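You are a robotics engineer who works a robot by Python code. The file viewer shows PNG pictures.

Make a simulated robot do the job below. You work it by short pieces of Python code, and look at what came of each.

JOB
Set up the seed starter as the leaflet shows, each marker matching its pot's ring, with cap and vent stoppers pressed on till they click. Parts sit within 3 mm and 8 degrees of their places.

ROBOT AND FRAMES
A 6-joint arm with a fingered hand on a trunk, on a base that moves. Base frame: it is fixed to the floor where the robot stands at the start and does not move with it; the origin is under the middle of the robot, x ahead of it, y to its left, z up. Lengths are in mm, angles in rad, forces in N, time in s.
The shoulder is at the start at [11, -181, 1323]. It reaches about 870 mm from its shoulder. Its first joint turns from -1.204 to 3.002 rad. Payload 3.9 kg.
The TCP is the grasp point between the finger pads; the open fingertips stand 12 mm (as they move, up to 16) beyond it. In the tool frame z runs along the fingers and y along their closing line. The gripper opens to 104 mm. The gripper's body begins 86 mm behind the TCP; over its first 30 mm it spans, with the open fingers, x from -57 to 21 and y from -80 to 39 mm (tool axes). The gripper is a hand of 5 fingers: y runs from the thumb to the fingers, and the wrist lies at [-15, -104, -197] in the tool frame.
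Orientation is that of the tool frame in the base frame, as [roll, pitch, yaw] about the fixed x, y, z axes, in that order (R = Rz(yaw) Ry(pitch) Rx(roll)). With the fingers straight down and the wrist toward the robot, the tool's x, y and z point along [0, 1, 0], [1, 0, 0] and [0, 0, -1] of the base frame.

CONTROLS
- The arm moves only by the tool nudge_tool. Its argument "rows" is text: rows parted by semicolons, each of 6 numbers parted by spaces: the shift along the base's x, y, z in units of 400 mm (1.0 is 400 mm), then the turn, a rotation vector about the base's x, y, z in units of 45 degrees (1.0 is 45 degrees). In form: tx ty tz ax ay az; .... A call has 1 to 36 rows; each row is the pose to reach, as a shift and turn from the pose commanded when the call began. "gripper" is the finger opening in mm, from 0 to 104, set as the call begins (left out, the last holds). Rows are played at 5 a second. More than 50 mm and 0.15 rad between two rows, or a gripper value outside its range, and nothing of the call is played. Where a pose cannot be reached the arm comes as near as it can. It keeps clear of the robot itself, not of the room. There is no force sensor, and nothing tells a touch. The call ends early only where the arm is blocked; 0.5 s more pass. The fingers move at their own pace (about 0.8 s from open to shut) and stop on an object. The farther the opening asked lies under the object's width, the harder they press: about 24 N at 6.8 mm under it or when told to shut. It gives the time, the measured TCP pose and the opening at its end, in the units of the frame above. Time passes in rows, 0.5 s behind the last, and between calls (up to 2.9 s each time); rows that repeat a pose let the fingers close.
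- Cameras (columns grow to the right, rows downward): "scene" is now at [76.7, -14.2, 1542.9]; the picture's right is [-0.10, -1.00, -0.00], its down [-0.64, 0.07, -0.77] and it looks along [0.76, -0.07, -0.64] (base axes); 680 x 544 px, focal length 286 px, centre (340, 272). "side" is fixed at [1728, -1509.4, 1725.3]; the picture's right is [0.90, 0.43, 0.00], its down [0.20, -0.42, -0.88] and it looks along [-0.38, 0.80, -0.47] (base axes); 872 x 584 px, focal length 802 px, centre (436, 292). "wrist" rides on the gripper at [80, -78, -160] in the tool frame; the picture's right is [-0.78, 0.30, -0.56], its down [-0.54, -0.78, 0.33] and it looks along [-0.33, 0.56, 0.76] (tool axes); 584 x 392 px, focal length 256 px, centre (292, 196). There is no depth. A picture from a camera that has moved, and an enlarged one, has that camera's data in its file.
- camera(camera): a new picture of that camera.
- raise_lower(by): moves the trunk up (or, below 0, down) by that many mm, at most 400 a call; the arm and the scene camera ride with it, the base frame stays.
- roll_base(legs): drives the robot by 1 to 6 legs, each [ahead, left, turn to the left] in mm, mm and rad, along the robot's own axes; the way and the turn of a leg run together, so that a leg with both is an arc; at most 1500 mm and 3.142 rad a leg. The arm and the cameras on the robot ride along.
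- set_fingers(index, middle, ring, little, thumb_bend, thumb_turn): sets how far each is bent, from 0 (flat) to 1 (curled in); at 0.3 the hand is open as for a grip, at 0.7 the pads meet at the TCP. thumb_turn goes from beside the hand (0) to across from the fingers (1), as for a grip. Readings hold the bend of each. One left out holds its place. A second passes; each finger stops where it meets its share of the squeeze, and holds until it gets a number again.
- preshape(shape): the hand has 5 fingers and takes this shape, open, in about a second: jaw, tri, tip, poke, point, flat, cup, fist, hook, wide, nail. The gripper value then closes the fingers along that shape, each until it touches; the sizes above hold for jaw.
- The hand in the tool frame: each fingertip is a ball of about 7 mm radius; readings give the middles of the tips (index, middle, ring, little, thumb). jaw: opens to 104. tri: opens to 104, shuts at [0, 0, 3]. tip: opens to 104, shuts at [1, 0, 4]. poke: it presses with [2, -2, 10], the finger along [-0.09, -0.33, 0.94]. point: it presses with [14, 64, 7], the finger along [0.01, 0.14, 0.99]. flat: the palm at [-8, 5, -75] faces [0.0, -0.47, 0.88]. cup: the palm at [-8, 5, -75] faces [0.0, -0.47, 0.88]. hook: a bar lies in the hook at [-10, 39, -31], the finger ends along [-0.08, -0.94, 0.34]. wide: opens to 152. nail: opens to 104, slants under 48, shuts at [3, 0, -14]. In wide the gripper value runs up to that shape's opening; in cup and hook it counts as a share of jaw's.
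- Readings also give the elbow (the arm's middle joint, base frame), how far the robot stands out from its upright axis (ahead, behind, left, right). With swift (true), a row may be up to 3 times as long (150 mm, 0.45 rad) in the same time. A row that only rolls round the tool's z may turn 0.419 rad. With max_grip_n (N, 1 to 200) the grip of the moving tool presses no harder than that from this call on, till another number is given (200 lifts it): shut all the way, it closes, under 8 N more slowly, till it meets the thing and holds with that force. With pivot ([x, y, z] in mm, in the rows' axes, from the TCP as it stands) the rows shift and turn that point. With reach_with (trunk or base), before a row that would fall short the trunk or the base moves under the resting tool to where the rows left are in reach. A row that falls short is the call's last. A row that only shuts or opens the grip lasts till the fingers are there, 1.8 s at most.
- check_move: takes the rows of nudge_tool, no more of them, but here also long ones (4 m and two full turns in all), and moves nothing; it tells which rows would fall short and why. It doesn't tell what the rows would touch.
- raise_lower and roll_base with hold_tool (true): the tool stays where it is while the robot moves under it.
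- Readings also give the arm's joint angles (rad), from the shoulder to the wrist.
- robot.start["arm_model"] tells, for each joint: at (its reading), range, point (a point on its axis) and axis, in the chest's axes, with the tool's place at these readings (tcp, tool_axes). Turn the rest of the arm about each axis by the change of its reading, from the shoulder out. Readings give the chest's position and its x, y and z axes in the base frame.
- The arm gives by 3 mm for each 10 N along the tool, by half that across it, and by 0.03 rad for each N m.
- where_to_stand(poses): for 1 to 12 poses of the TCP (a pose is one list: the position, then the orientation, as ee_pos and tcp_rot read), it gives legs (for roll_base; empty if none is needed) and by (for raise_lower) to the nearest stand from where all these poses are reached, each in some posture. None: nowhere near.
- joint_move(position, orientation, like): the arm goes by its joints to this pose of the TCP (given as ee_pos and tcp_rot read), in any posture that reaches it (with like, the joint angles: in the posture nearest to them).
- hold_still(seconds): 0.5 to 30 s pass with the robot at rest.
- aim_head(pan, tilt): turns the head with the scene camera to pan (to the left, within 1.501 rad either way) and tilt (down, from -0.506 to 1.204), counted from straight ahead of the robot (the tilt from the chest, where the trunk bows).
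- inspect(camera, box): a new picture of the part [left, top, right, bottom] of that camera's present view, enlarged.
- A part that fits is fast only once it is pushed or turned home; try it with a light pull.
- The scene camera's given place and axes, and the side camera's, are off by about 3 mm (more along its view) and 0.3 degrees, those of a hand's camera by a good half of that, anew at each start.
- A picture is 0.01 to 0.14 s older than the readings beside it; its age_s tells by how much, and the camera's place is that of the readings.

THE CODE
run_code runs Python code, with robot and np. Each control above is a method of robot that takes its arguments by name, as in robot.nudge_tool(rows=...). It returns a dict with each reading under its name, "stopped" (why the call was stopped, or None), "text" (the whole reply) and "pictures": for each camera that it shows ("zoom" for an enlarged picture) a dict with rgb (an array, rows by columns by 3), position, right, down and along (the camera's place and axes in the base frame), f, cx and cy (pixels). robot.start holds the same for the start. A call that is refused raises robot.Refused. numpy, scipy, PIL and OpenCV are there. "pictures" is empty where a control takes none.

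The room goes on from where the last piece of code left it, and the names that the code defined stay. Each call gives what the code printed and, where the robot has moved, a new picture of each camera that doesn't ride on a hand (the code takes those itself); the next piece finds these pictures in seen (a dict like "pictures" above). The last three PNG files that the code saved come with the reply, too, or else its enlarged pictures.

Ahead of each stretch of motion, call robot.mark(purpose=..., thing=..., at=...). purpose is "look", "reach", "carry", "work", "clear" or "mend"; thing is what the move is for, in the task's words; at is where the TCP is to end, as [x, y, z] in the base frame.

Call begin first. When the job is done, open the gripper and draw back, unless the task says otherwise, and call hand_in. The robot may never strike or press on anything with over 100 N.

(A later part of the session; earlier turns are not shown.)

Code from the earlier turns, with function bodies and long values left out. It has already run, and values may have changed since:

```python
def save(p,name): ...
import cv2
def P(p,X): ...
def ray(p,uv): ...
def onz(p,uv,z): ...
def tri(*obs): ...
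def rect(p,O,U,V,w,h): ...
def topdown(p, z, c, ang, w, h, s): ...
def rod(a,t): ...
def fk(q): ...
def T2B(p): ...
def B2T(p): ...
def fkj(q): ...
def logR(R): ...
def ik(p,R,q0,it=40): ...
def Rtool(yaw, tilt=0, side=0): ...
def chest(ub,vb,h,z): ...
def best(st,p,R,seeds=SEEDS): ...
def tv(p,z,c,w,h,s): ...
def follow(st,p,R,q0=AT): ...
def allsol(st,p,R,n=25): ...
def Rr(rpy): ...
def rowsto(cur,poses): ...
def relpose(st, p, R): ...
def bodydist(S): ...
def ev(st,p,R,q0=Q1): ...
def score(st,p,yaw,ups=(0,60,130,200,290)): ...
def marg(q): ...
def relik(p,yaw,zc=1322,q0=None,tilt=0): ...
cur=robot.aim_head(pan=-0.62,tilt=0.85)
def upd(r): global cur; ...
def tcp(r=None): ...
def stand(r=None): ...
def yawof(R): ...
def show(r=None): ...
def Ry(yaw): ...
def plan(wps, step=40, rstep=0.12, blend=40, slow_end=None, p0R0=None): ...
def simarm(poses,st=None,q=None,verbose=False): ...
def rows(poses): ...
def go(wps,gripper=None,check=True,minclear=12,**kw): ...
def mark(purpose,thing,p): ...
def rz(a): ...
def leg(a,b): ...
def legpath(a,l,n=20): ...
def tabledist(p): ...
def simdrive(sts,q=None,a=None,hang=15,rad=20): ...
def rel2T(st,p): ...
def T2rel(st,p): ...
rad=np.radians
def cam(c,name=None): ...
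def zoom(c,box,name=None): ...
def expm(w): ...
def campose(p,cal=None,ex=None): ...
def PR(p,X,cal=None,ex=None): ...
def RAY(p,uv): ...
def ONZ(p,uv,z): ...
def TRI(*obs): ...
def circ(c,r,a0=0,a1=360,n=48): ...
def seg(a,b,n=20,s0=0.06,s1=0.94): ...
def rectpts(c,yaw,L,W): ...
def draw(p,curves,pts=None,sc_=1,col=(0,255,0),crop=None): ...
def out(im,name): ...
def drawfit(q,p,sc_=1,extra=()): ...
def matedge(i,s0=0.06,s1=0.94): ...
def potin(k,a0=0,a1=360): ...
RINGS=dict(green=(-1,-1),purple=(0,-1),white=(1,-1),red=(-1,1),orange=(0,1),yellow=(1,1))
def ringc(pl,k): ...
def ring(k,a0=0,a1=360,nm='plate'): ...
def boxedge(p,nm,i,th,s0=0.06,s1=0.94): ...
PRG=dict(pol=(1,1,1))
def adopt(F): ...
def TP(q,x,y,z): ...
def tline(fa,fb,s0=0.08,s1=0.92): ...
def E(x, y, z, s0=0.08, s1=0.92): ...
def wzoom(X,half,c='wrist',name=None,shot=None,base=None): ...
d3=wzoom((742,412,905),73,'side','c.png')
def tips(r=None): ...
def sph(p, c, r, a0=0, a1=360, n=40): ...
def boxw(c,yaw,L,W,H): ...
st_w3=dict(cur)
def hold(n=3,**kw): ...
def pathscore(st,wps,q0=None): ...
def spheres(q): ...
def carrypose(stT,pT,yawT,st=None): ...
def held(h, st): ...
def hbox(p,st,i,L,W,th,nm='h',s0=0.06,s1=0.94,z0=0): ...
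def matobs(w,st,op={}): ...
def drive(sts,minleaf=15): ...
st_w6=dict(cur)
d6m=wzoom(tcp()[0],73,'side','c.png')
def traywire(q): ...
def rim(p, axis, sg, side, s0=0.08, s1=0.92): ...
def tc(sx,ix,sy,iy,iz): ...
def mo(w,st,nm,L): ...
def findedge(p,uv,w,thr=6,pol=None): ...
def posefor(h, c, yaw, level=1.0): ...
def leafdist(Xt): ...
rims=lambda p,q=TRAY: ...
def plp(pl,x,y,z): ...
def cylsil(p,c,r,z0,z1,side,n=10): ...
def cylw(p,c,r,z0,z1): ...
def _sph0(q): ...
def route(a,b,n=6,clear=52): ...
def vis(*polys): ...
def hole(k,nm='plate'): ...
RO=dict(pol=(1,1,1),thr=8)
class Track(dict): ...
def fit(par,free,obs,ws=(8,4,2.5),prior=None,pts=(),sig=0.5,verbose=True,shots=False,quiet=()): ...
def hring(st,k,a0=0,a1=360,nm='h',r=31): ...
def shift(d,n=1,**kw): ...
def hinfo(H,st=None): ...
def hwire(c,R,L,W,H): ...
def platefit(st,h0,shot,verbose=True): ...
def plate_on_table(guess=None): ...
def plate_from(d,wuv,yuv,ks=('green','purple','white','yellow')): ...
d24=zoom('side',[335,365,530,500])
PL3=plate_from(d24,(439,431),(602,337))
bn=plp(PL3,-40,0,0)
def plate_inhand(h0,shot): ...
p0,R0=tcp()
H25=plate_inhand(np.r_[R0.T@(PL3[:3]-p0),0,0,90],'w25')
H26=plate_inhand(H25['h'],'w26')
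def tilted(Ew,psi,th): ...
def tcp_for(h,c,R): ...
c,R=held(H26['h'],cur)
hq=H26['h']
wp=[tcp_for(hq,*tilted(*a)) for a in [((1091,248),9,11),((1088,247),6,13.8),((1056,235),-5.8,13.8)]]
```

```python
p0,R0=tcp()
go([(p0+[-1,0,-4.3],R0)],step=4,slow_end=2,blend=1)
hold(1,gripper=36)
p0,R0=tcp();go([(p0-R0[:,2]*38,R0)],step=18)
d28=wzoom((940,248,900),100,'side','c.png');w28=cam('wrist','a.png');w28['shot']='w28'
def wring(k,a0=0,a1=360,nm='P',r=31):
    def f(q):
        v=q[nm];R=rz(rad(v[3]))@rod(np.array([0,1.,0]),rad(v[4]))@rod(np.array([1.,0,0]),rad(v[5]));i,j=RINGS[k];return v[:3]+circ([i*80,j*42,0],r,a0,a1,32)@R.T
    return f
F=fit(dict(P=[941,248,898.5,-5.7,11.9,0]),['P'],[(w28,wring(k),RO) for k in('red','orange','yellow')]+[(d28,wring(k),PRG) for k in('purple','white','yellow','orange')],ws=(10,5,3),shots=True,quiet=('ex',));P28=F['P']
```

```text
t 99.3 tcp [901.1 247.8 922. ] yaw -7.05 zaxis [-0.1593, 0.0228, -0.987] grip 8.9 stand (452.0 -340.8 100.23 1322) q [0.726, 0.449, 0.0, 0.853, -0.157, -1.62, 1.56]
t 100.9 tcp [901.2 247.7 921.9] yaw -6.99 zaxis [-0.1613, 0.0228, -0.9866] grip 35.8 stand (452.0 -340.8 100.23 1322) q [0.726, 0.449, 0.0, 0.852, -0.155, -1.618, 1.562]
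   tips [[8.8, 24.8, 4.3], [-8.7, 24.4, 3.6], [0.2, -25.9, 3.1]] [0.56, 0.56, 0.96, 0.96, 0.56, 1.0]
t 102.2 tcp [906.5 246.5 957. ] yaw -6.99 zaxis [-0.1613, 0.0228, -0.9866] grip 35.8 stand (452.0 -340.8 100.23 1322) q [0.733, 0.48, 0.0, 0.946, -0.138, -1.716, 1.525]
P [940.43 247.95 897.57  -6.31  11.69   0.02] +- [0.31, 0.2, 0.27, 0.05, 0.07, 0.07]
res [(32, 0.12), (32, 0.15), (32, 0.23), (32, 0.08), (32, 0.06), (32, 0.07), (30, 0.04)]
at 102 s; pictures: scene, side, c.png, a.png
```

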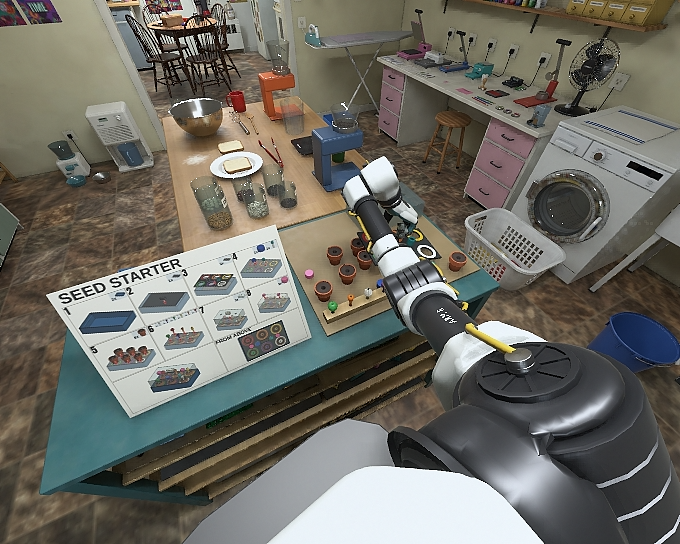

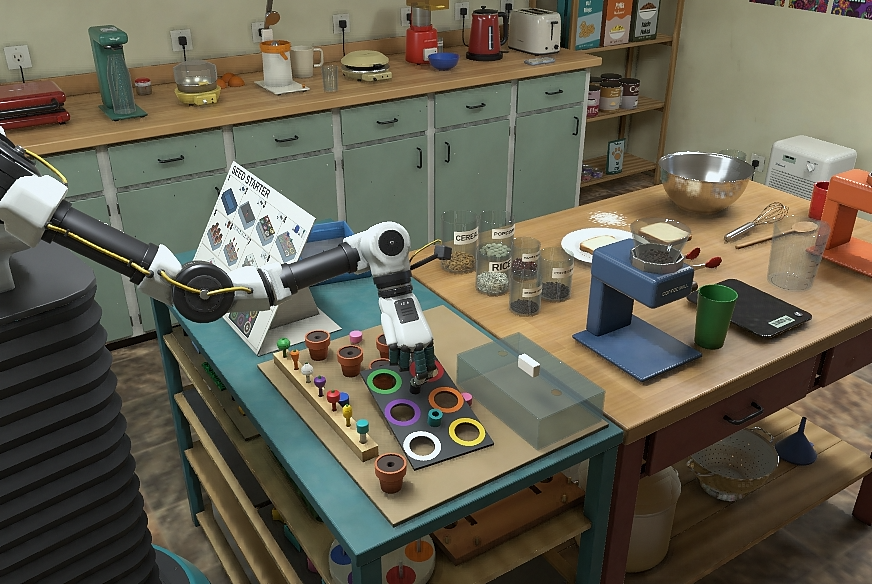

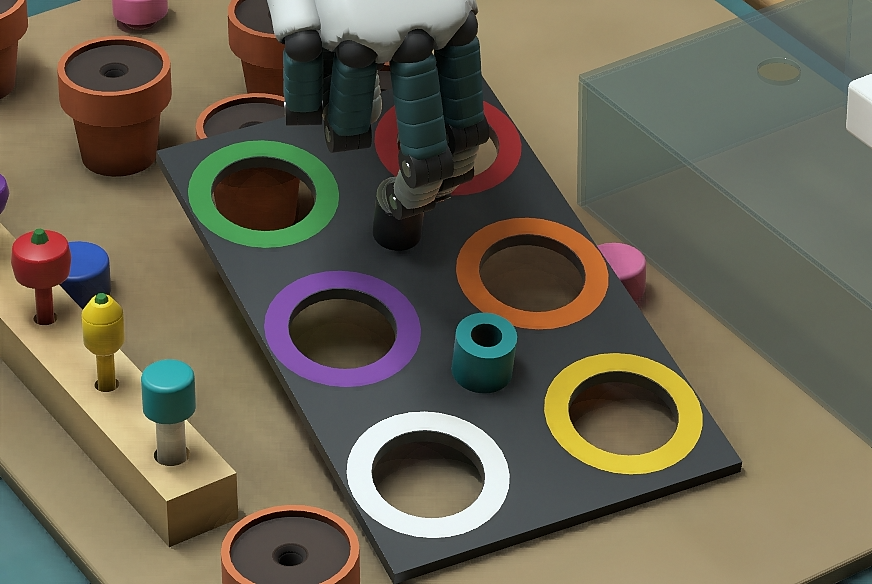

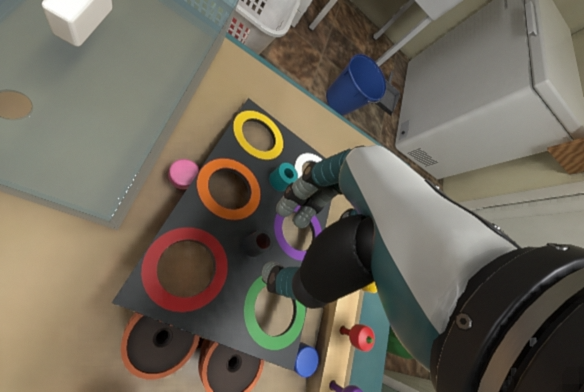

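```python
def intool(p,st,uv,x):
    t,R=tcp(st);o,d=RAY(p,uv);o=R.T@(o-t);d=R.T@d;return (o+d*(x-o[0])/d[0]).round(1)
print('open37:',[(n,intool(d3,st_w3,uv,x)) for n,uv,x in [('littlePIP',(563,160),-48),('littleDIP',(504,160),-46),('midDIP',(565,195),-18),('midPIP',(597,116),-21),('thumbIP',(371,213),-9),('ringPIP',(560,182),-35),('thumbtip',(378,255),0),('midtip',(519,222),-9.4),('thumb nail',(378,278),0),('mid nail',(524,247),-9.4)]])
print('shut:',[(n,intool(d6m,st_w6,uv,x)) for n,uv,x in [('littlePIP',(484,213),-48),('littleDIP',(434,190),-46),('midDIP',(505,290),-18),('midPIP',(539,224),-21),('thumbIP',(392,262),-9),('ringPIP',(500,228),-35),('ringDIP',(432,200),-33)]])
out(np.hstack([cv2.resize(np.array(d3['rgb'])[0:300,280:640],None,fx=2.2,fy=2.2,interpolation=cv2.INTER_CUBIC),cv2.resize(np.array(d6m['rgb'])[70:370,290:600],None,fx=2.2,fy=2.2,interpolation=cv2.INTER_CUBIC)]),'a.png')
```

```text
open37: [('littlePIP', array([-48. ,  17.4, -39.1])), ('littleDIP', array([-46. ,  -4.3, -44.6])), ('midDIP', array([-18. ,  39. ,  -5.1])), ('midPIP', array([-21. ,  49.4, -33.7])), ('thumbIP', array([ -9. , -32.1, -15.5])), ('ringPIP', array([-35. ,  25.3, -22.3])), ('thumbtip', array([  0. , -23.9,   7.5])), ('midtip', array([-9.4, 26.3,  5.6])), ('thumb nail', array([  0. , -23.9,  16.3])), ('mid nail', array([-9.4, 28.5, 16. ]))]
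shut: [('littlePIP', array([-48. ,   7.2, -43.8])), ('littleDIP', array([-46. , -11.4, -54.1])), ('midDIP', array([-18. ,  22.2,  -3.9])), ('midPIP', array([-21. ,  36.5, -29.5])), ('thumbIP', array([ -9. , -20.2, -17.2])), ('ringPIP', array([-35. ,  16.8, -33.6])), ('ringDIP', array([-33. ,  -9. , -46.7]))]
at 102 s; pictures: a.png
```

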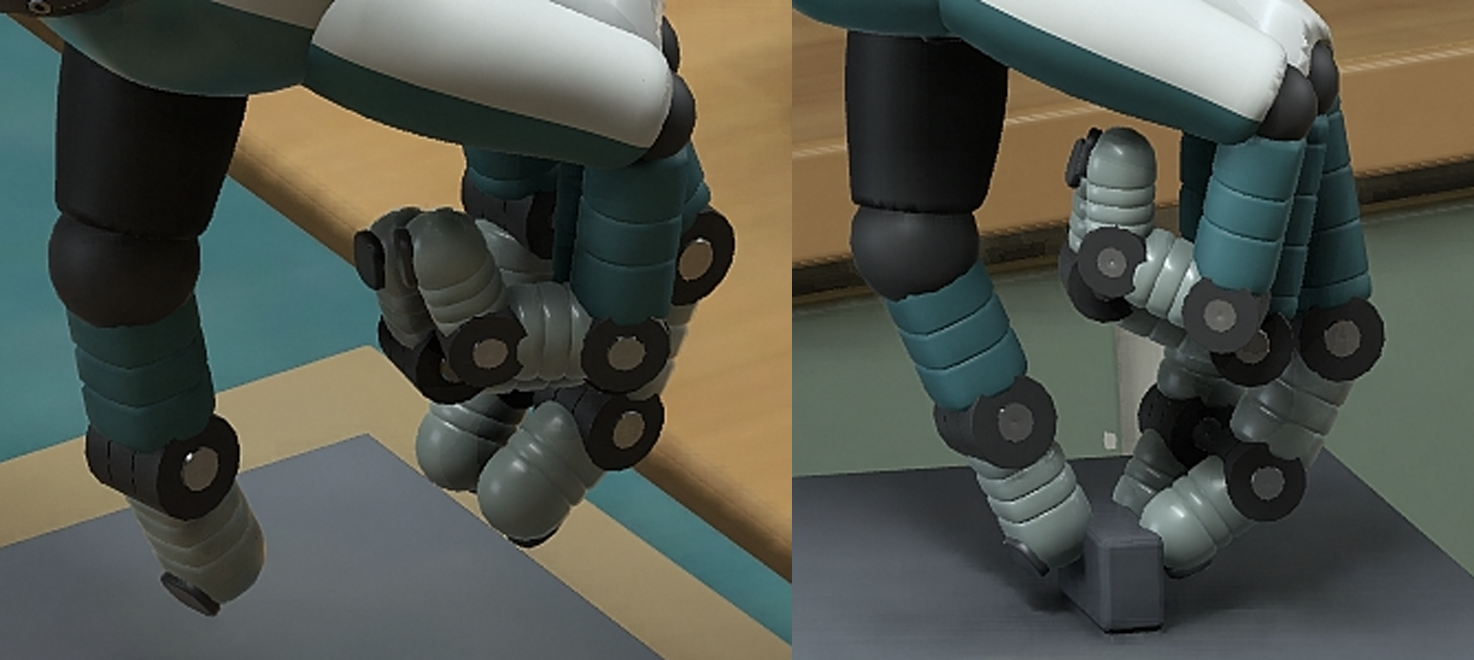

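```python
def Pframe(v): return v[:3],rz(rad(v[3]))@rod(np.array([0,1.,0]),rad(v[4]))@rod(np.array([1.,0,0]),rad(v[5]))
c,R=Pframe(P28);hk=lambda z:np.array([0,1.0,z,0,0,0.])
p0,R0=tcp();pa=tcp_for(hk(60),c,R);pb=tcp_for(hk(22),c,R);print(pa[0],yawof(pa[1]),pa[1][:,2])
print(simarm(plan([pa,pb,tcp_for(hk(-8),c,R)])))
go([pa,pb],gripper=54,blend=15)
print(cur['fingertips'])
w29=wzoom(c,110,name='a.png',shot='w29');d29=wzoom(c+[0,0,15],73,'side')
tp=tips();print([ (R.T@(t-c)).round(1) for t in tp[[0,1,4]]])
out(draw(d29,[sph(d29,t,7) for t in tp[[0,1,4]]]),'c.png')
```

```text
[952.4  245.59 956.33] 83.68355023815526 [-0.2   0.02 -0.98]
(array([151.59, 103.37,   0.34]), array([ 0.41,  0.79,  0.  ,  1.  ,  0.99, -0.94, -0.13]))
t 106.0 tcp [945.8 246.4 920.2] yaw 83.52 zaxis [-0.2033, 0.0225, -0.9789] grip 52.4 stand (452.0 -340.8 100.23 1322) q [0.332, 0.878, 0.0, 1.152, 1.028, -0.976, -0.017]
[[9.0, 33.6, 3.5], [-9.0, 33.8, 3.9], [-24.8, -6.2, -56.6], [-35.1, -9.5, -62.1], [0.2, -35.2, 3.6]]
[array([-8.1, 32.7, 19.8]), array([ 9.9, 32.8, 19.3]), array([  0.5, -36.1,  19.7])]
at 106 s; pictures: scene, side, a.png, c.png
```

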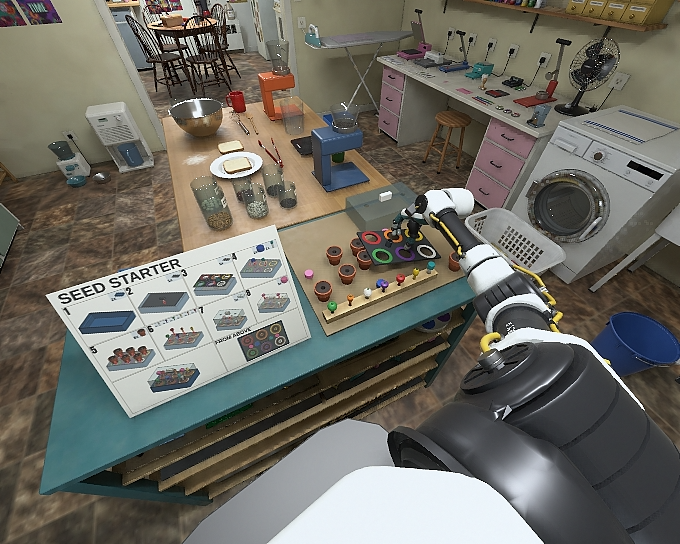

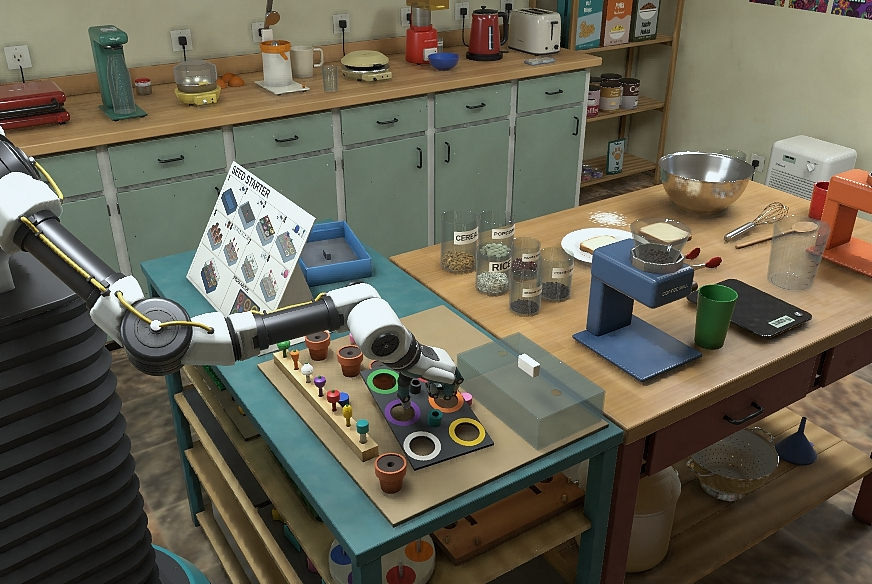

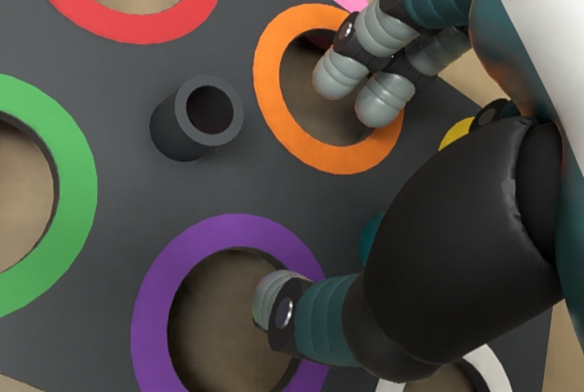

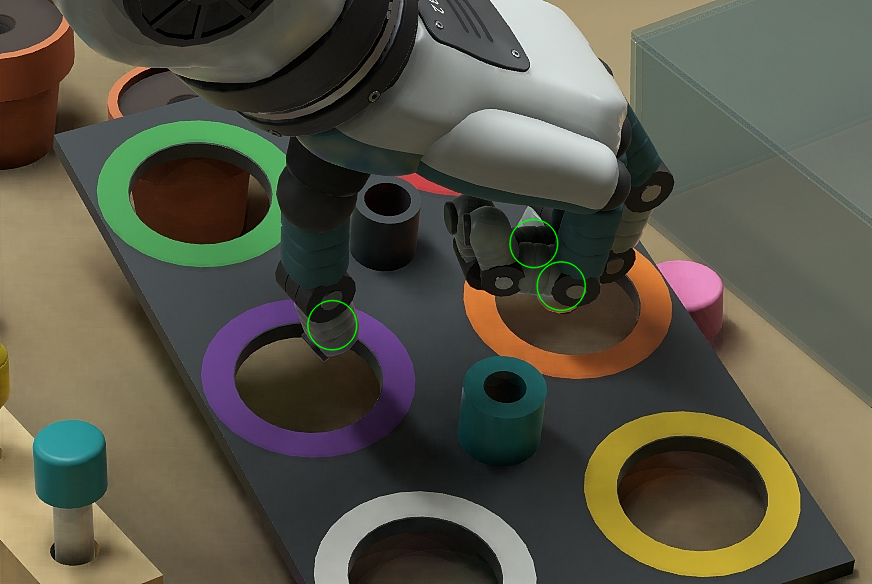

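```python
hk2=lambda x,y,z:np.array([x,y,z,0,0,0.])
go([tcp_for(hk2(0,-0.3,4),c,R),tcp_for(hk2(0,0,-1),c,R),tcp_for(hk2(0,3,-8.5),c,R)],step=10,blend=3,slow_end=3)
hold(1,gripper=28,max_grip_n=5)
def plate_hook(h0,shot):
    b0=cam('wrist');b0['shot']=shot;st=dict(cur)
    sets=[('green',0,360),('red',0,360),('orange',130,250),('purple',120,250)]
    h0=fit(dict(h=h0),['h'],[(b0,hring(st,k,a,b),RO) for k,a,b in sets],ws=(10,6,3),verbose=False)['h'];c,R=held(h0,st);o=[]
    for (k,a,b),half in zip(sets,(110,75,70,80)):
        z=wzoom(c+R@np.array([RINGS[k][0]*80,RINGS[k][1]*42,0]),half,shot=shot,base=b0);o.append((z,hring(st,k,a,b),RO))
    H=fit(dict(h=h0),['h'],o,ws=(8,4,3),verbose=False);print('  h',H['h'],'res',H['_res']);hinfo(H);H['b']=b0;return H
H30=plate_hook(hk2(0,3,-8.5),'w30')
out(draw(H30['b'],[o[1](H30) for o in H30['_obs']],sc_=2),'a.png');wzoom(c+[0,0,15],73,'side','c.png');wzoom(c,57,'scene','b.png')
```

```text
t 107.5 tcp [938.5 244.5 889.9] yaw 83.47 zaxis [-0.2014, 0.0215, -0.9793] grip 52.4 stand (452.0 -340.8 100.23 1322) q [0.339, 0.824, 0.0, 1.093, 1.002, -0.93, -0.061]
t 108.8 tcp [937.8 246.1 888.6] yaw 83.43 zaxis [-0.2015, 0.0207, -0.9793] grip 32.9 stand (452.0 -340.8 100.23 1322) q [0.339, 0.822, 0.0, 1.093, 1.002, -0.93, -0.061]
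   tips [[9.6, 23.2, 4.6], [-9.3, 21.7, 3.2], [-0.3, -21.9, 2.0]] [0.57, 0.59, 1.0, 1.0, 0.57, 1.0]
  h [ -0.5    0.59 -10.15   0.14  -0.03   0.84] res [(32, 0.09), (31, 0.18), (32, 0.2), (32, 0.25)]
  centre [940.35 246.38 898.44] yaw -5.74 normal [0.201, -0.023, 0.979] black [ 39.5   -0.03 -22.13] teal [-40.49   1.15 -22.17]
at 109 s; pictures: scene, side, a.png, c.png, b.png
```

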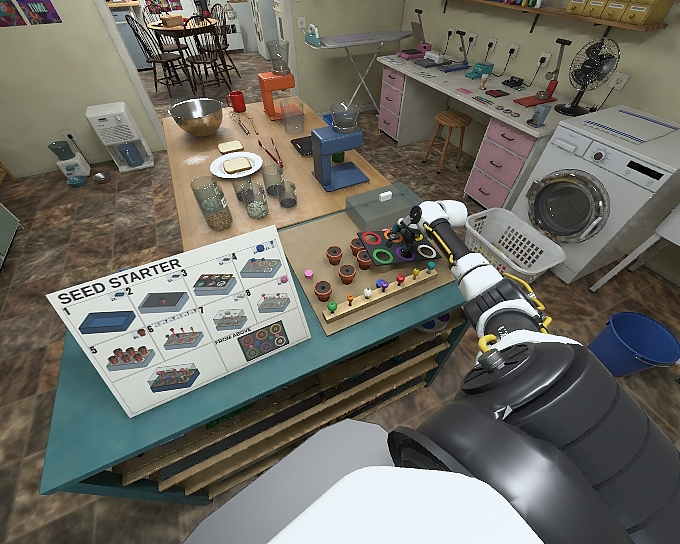

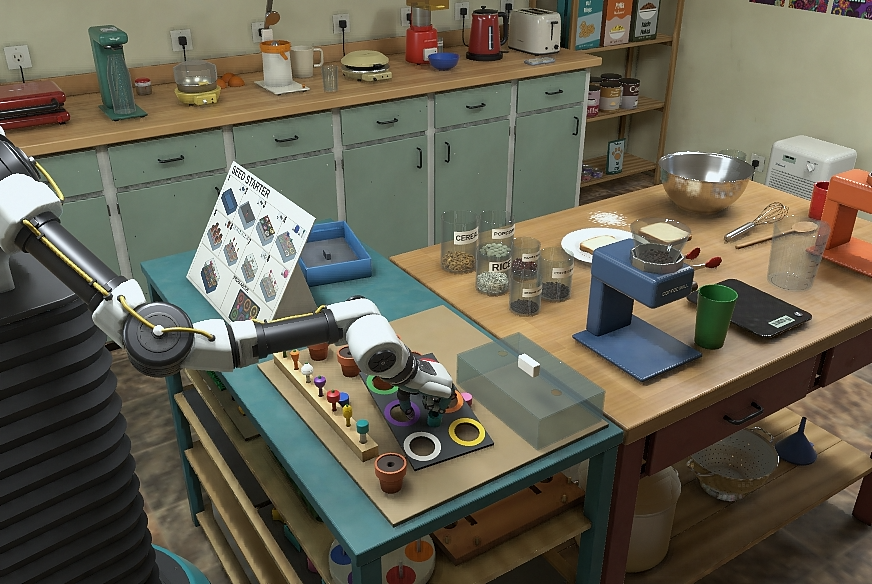

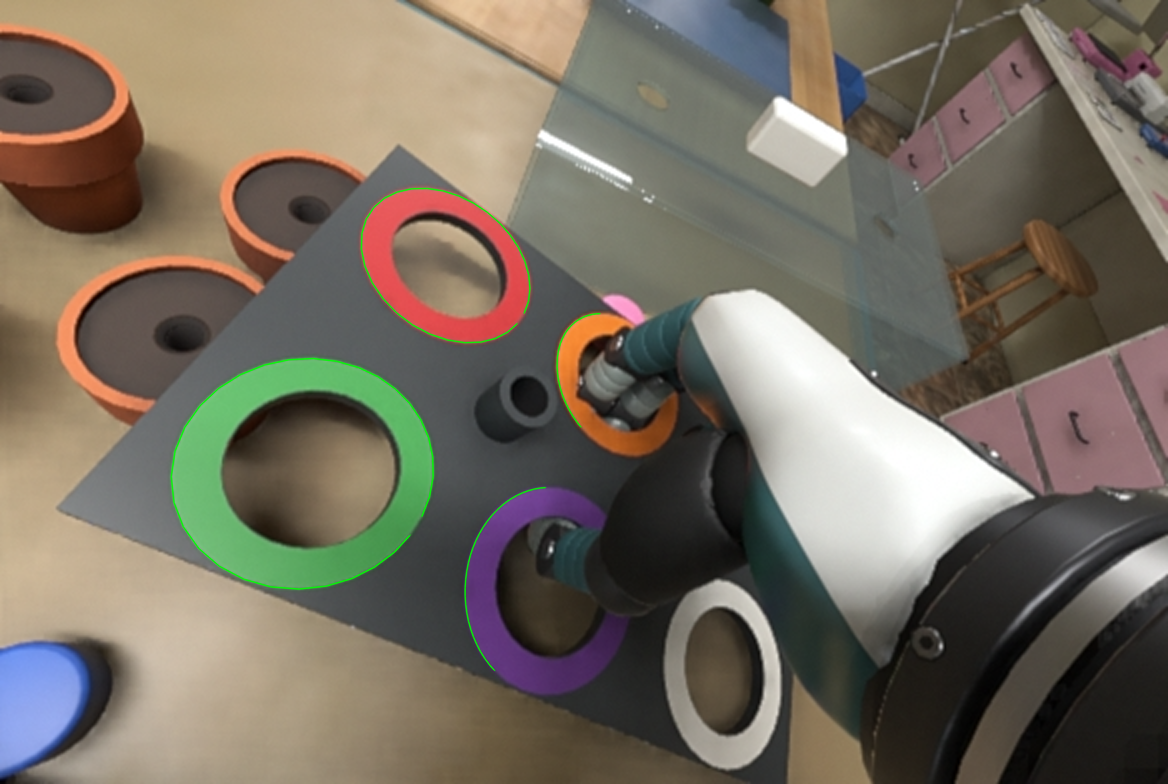

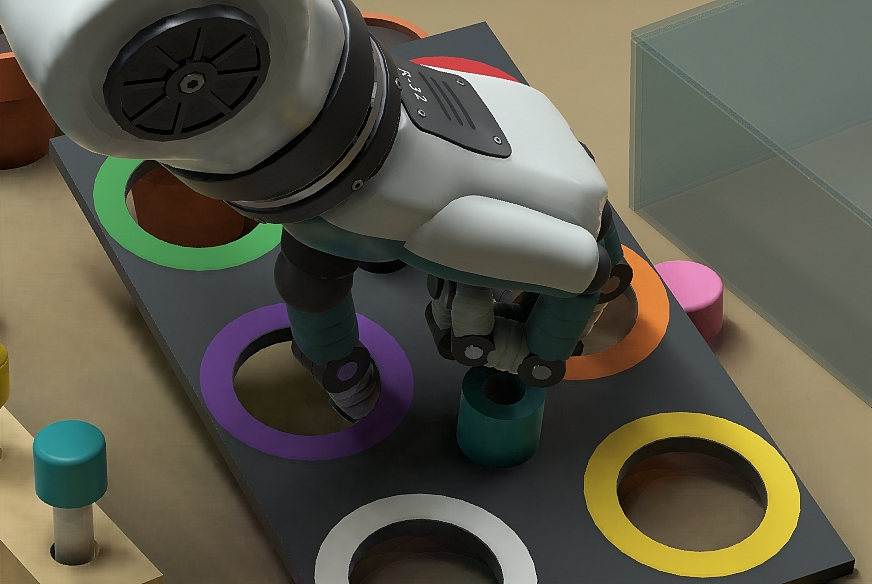

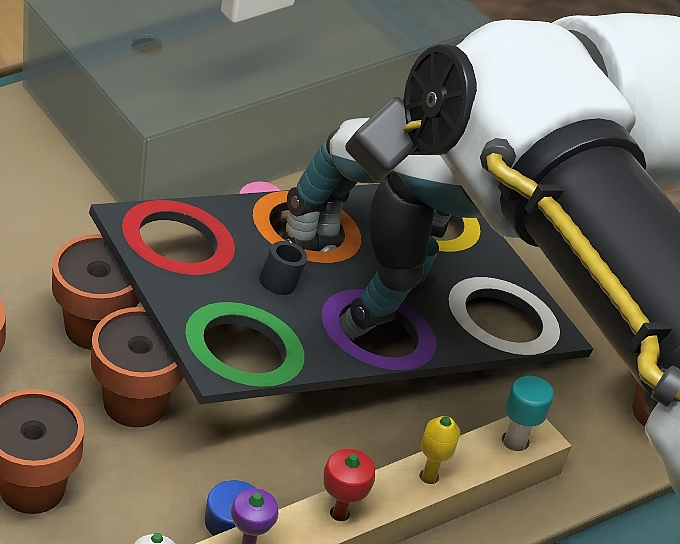

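```python
mark('carry','ring plate',(246.5,393.8,890))
p0,R0=tcp();go([(p0+[2,0,14],R0)],step=6,slow_end=3,blend=2);print(np.array(cur['fingertips'])[[0,1,4]].tolist())
H31=plate_hook(H30['h'],'w31')
wzoom(c+[0,0,15],100,'side','c.png');wzoom(c,57,'scene','b.png')
```

```text
t 109.9 tcp [938.4 245.4 902.6] yaw 83.47 zaxis [-0.2014, 0.0215, -0.9793] grip 32.1 stand (452.0 -340.8 100.23 1322) q [0.33, 0.846, 0.0, 1.127, 1.009, -0.949, -0.033]
[[9.2, 23.0, 3.8], [-9.3, 20.6, 3.3], [1.0, -20.9, 1.4]]
  h [ -2.35   1.93 -10.37   2.71   5.13   0.54] res [(32, 0.12), (32, 0.27), (32, 0.21), (32, 0.23)]
  centre [942.99 246.82 912.28] yaw -5.86 normal [0.282, -0.078, 0.956] black [ 36.42   0.9  -25.87] teal [-43.26   1.83 -18.74]
at 110 s; pictures: scene, side, c.png, b.png
```

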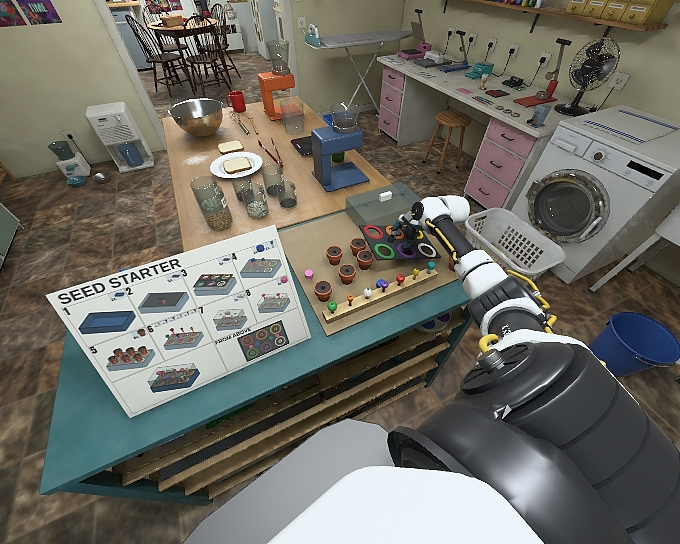

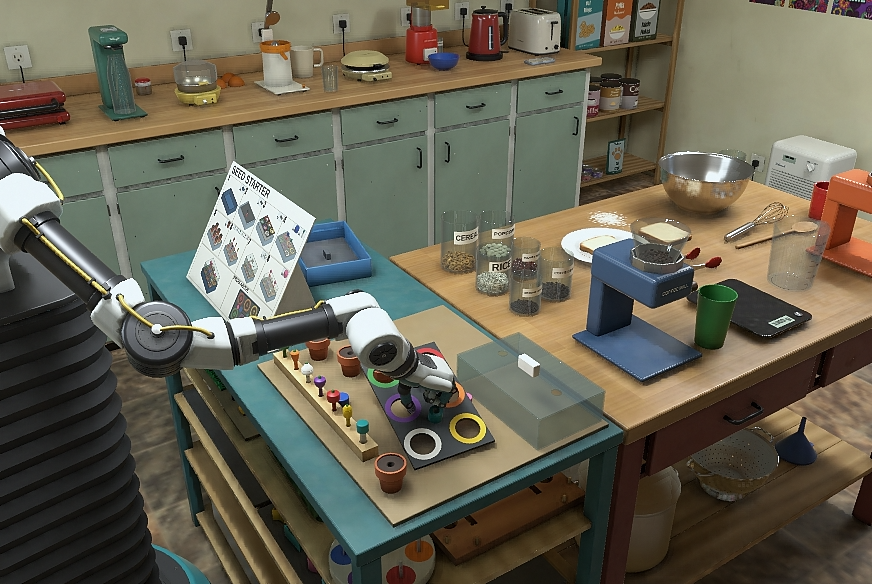

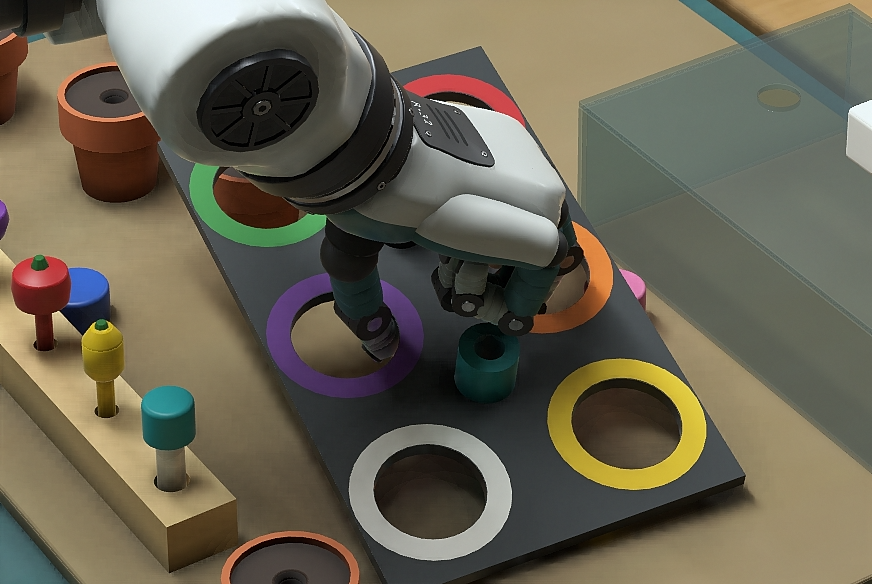

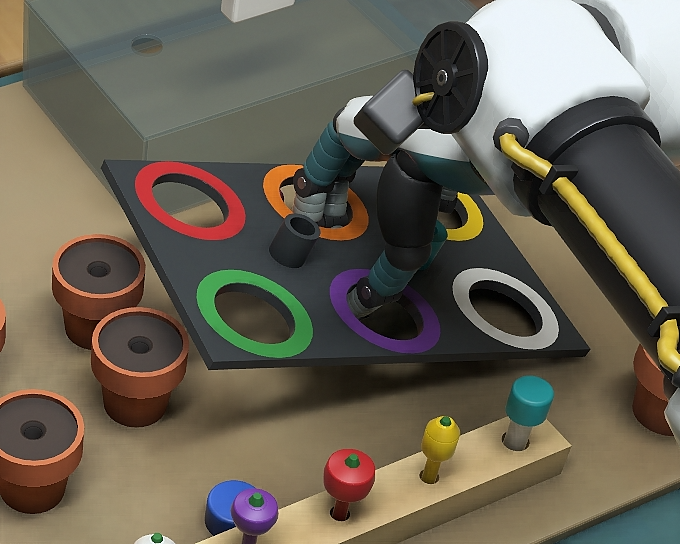

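```python
def Rside(yaw,side): return rz(rad(yaw-90))@rod(np.array([0,1.,0]),rad(side))@Ry(90)
print(Rside(83.5,11.7)[:,2],tcp()[1][:,2])
p0,R0=tcp()
go([(np.array([945,246,940.]),Rside(84,-9))],step=20,rstep=0.11,slow_end=8,gripper=25,max_grip_n=8);print(np.array(cur['fingertips'])[[0,1,4]].tolist())
H32=plate_hook(H31['h'],'w32')
wzoom(tcp()[0],100,'side','c.png');wzoom(tcp()[0],57,'scene','b.png')
```

```text
[-0.2   0.02 -0.98] [-0.2   0.02 -0.98]
t 111.6 tcp [947.7 246.3 940.3] yaw 83.97 zaxis [0.1585, -0.0162, -0.9872] grip 25.2 stand (452.0 -340.8 100.23 1322) q [0.286, 0.798, 0.0, 1.354, 0.527, -1.073, 0.122]
[[8.8, 20.9, 4.3], [-9.1, 19.0, 2.5], [-0.1, -19.0, 2.9]]
  h [  0.01   2.44 -12.26   7.09   2.79   2.29] res [(32, 0.17), (32, 0.21), (32, 0.2), (32, 0.24)]
  centre [946.01 248.93 952.4 ] yaw -3.56 normal [-0.12, -0.111, 0.987] black [ 39.32  -0.74 -25.99] teal [-40.53   2.68 -22.31]
at 112 s; pictures: scene, side, c.png, b.png
```

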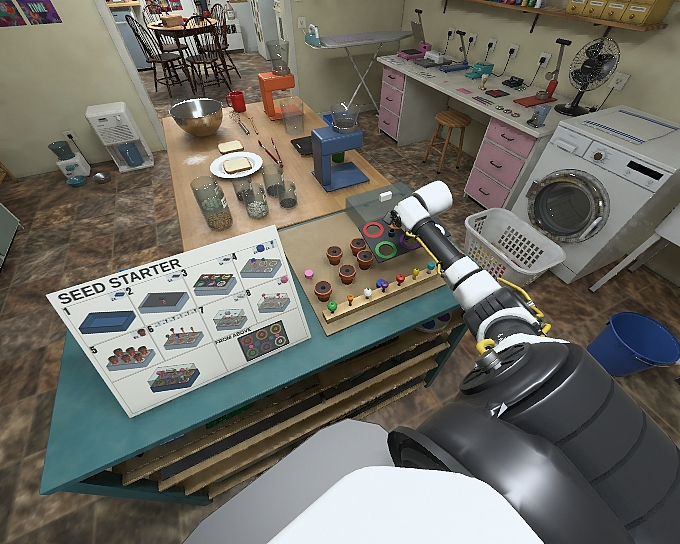

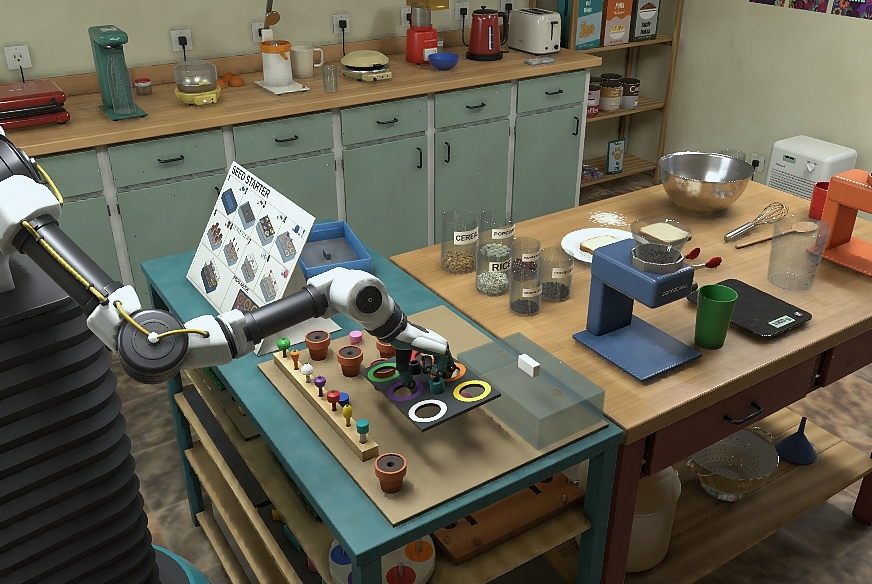

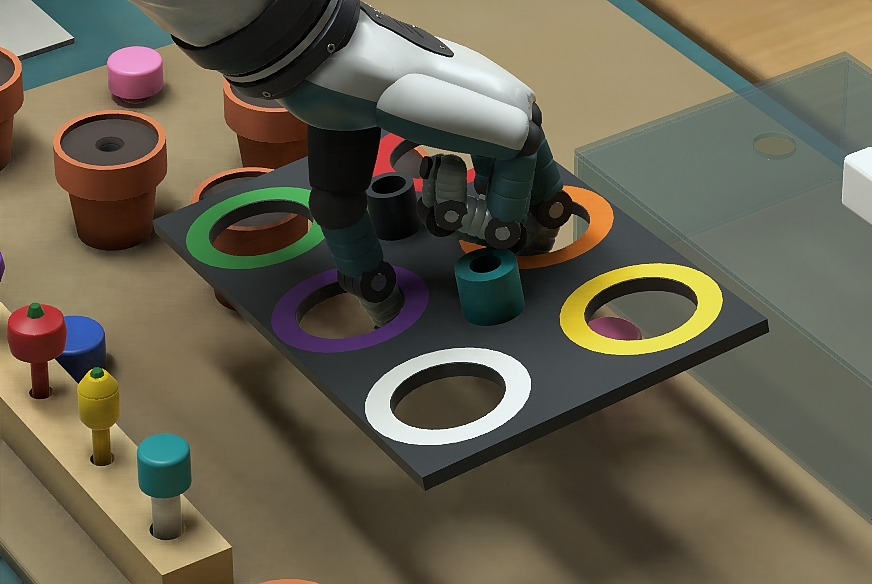

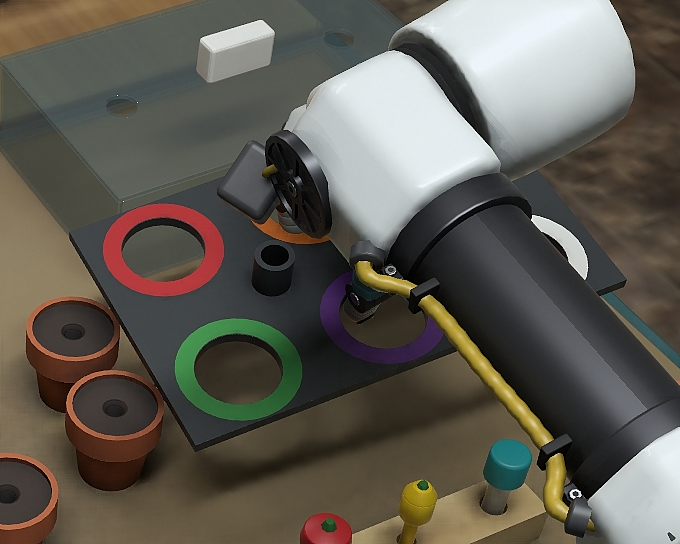

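```python
HELD=[(x,y,-8+0.15*x-0.12*y,6) for x in np.linspace(-119,119,7) for y in (-74,-25,25,74)]
stT=(-365,220,rad(42));st=stand()
cp=(rel2T(st,T2rel(stT,(246,420,1180))),Rside(76+np.degrees(st[2]-stT[2]),-6));print(cp[0],yawof(cp[1]))
p0,R0=tcp();wp=[(p0+[-20,0,140],Rside(95,-7)),(np.array([760,280,1175.]),Rside(118,-6)),cp]
o=simarm(plan(wp,step=35));print(len(plan(wp,step=35)),o)
rt=route(st,stT,n=4);print(np.array(rt),simdrive(rt,o[1])[1])
go(wp,step=35);print(np.array(cur['fingertips'])[[0,1,4]].tolist())
H33=plate_hook(H32['h'],'w33')
wzoom(tcp()[0],100,'side','c.png')
```

```text
[ 603.63  284.   1180.  ] 134.22824998688242
17 (array([28.62, 92.25,  0.1 ]), array([ 0.93,  0.21,  0.  ,  1.6 ,  0.5 , -1.91, -0.44]))
[[ 145.24 -383.09    1.5 ]
 [-155.66 -320.47    1.24]
 [-347.86  -87.53    0.99]
 [-365.    220.      0.73]] [ 50.  33. 153. 298.]
t 115.5 tcp [ 601.6  283.8 1181.3] yaw 134.59 zaxis [0.0693, 0.0719, -0.995] grip 26.5 stand (452.0 -340.8 100.23 1322) q [0.929, 0.216, 0.0, 1.637, 0.515, -1.937, -0.421]
[[8.8, 20.9, 4.3], [-7.8, 19.7, 3.5], [1.3, -20.4, 3.0]]
  h [-1.12  1.35 -9.62  7.94  8.34  1.9 ] res [(32, 0.12), (32, 0.2), (32, 0.22), (32, 0.23)]
  centre [ 600.78  284.82 1190.99] yaw 47.06 normal [0.131, -0.064, 0.989] black [ 36.67  -1.99 -27.07] teal [-42.44   1.45 -15.68]
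at 116 s; pictures: scene, side, c.png
```

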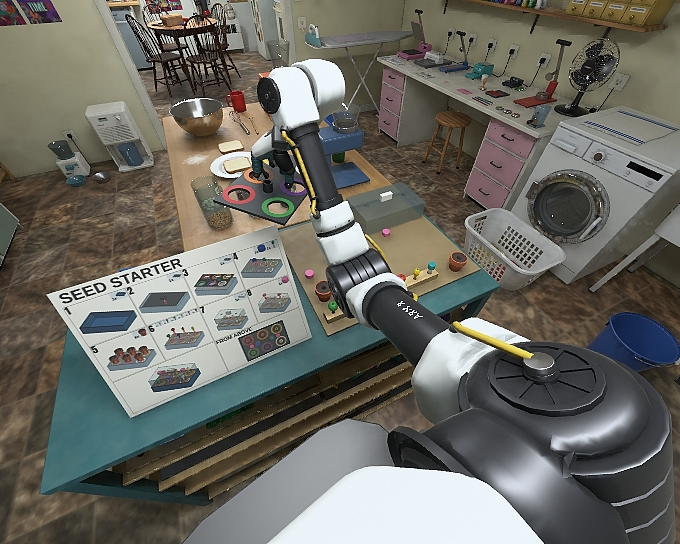

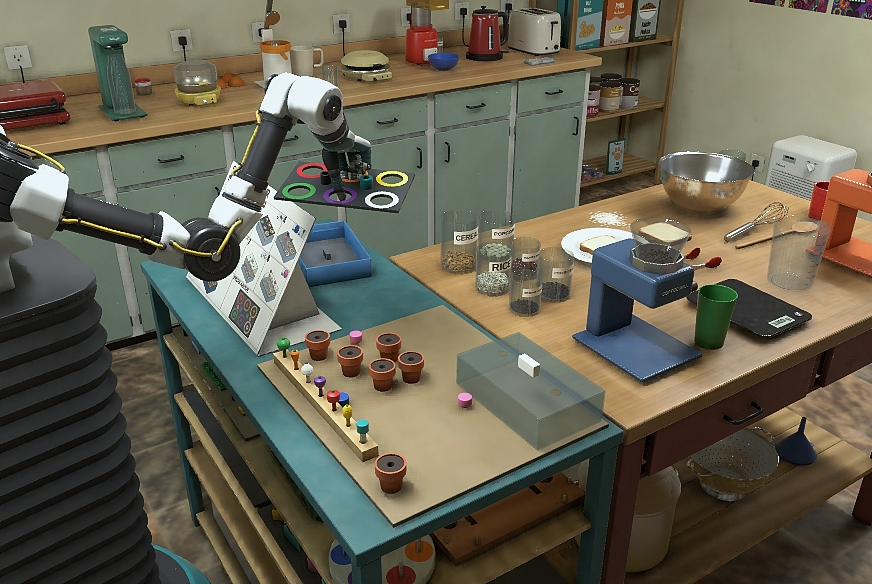

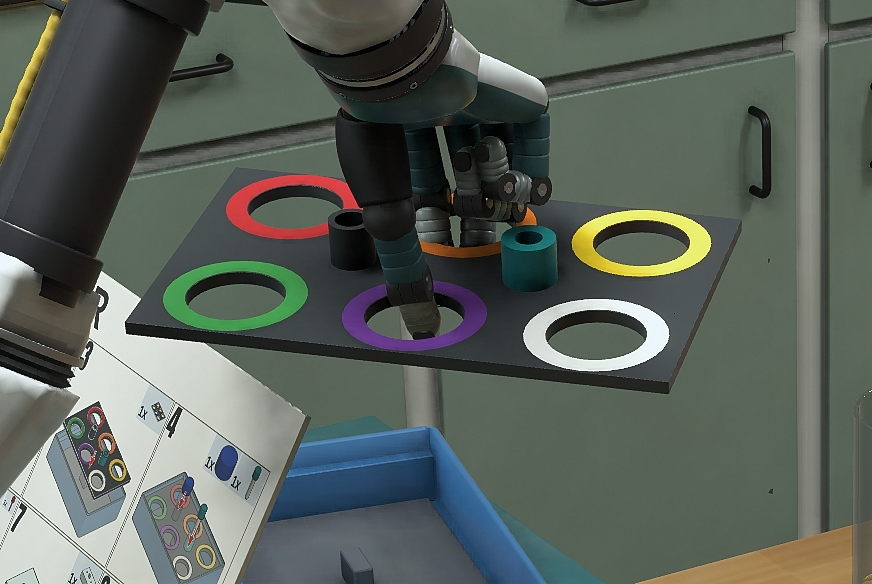

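```python
hold(4,gripper=17,max_grip_n=10)
H34=plate_hook(H33['h'],'w34')
wzoom(tcp()[0],73,'side','c.png');wzoom(tcp()[0],57,'scene','b.png')
```

```text
t 116.5 tcp [ 601.8  283.9 1181.4] yaw 134.36 zaxis [0.071, 0.0744, -0.9947] grip 24.6 stand (452.0 -340.8 100.23 1322) q [0.929, 0.216, 0.0, 1.639, 0.515, -1.937, -0.419]
   tips [[8.3, 19.9, 4.3], [-9.2, 17.2, 2.7], [-0.2, -17.9, 3.1]] [0.6, 0.63, 1.0, 1.0, 0.61, 1.0]
  h [ -1.55   2.1  -10.94   8.25   6.03   3.78] res [(32, 0.14), (32, 0.2), (32, 0.21), (32, 0.25)]
  centre [ 600.63  285.64 1192.45] yaw 48.56 normal [0.106, -0.097, 0.99] black [ 36.83  -2.5  -26.74] teal [-42.56   3.35 -18.76]
at 117 s; pictures: scene, side, c.png, b.png
```

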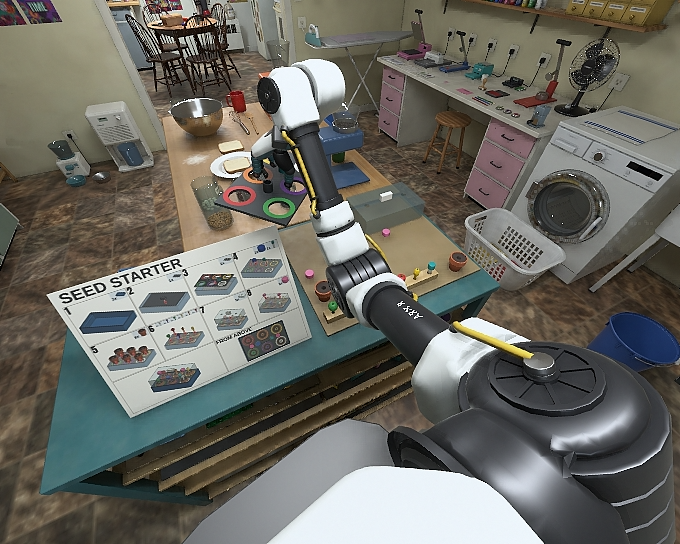

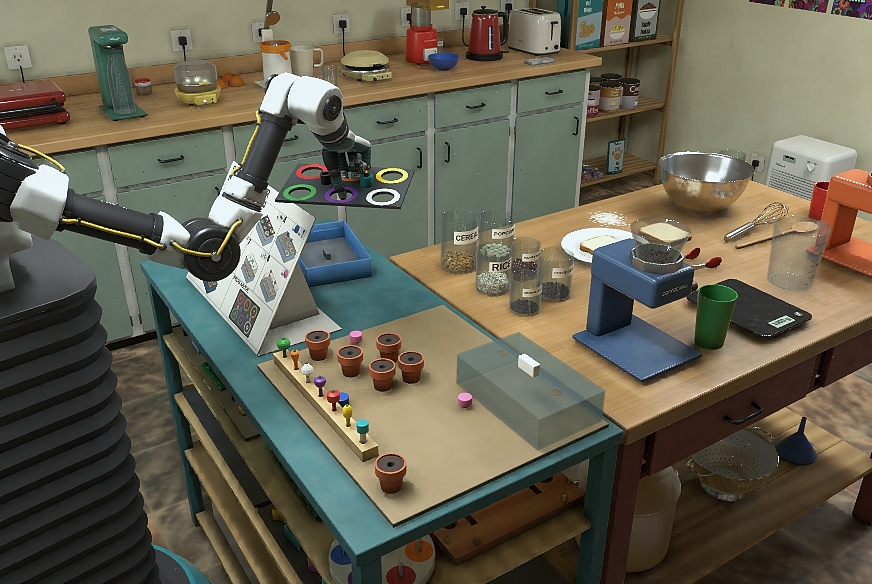

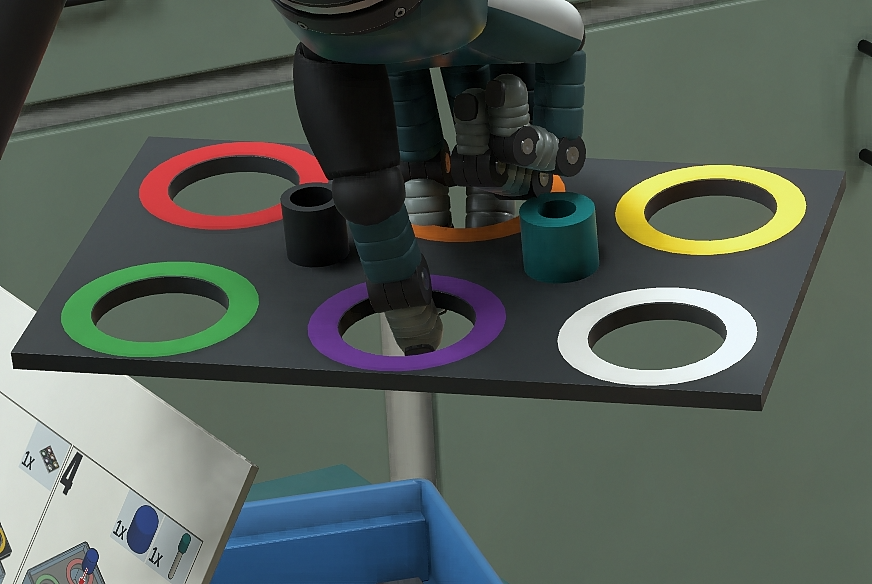

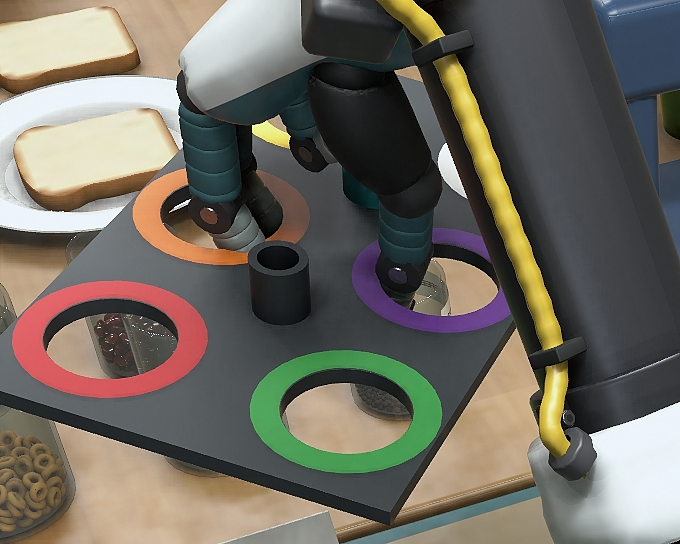

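```python
def heldspheres(H,L,W,th):
    h=H['h'];F=np.diag([-1.,1,-1])@expm(np.radians(h[3:6]));return [(*(h[:3]+F@np.array([x,y,-th])),2) for x in np.linspace(-L/2,L/2,7) for y in np.linspace(-W/2,W/2,4)]
HELD=heldspheres(H34,238,148,6)
drive(rt[:1]);print(np.array(cur['fingertips'])[[0,1,4]].tolist())
H35=plate_hook(H34['h'],'w35')
wzoom(tcp()[0],73,'side','c.png')
```

```text
t 119.2 tcp [ 440.6  183.1 1179.4] yaw 120.15 zaxis [0.0858, 0.0551, -0.9948] grip 24.5 stand (140.0 -382.7 85.90 1322) q [0.929, 0.215, 0.0, 1.639, 0.513, -1.937, -0.419]
clear [ 61.  48. 153. 811.] None
[[8.3, 19.9, 4.3], [-9.2, 17.2, 2.7], [-0.2, -17.9, 3.1]]
  h [ -0.56   4.3  -14.7    8.31   5.93   3.74] res [(31, 0.16), (32, 0.17), (32, 0.19), (32, 0.26)]
  centre [ 437.63  186.29 1194.1 ] yaw 34.30 normal [0.079, -0.122, 0.989] black [ 37.85  -0.28 -30.44] teal [-41.55   5.51 -22.58]
at 119 s; pictures: scene, side, c.png
```

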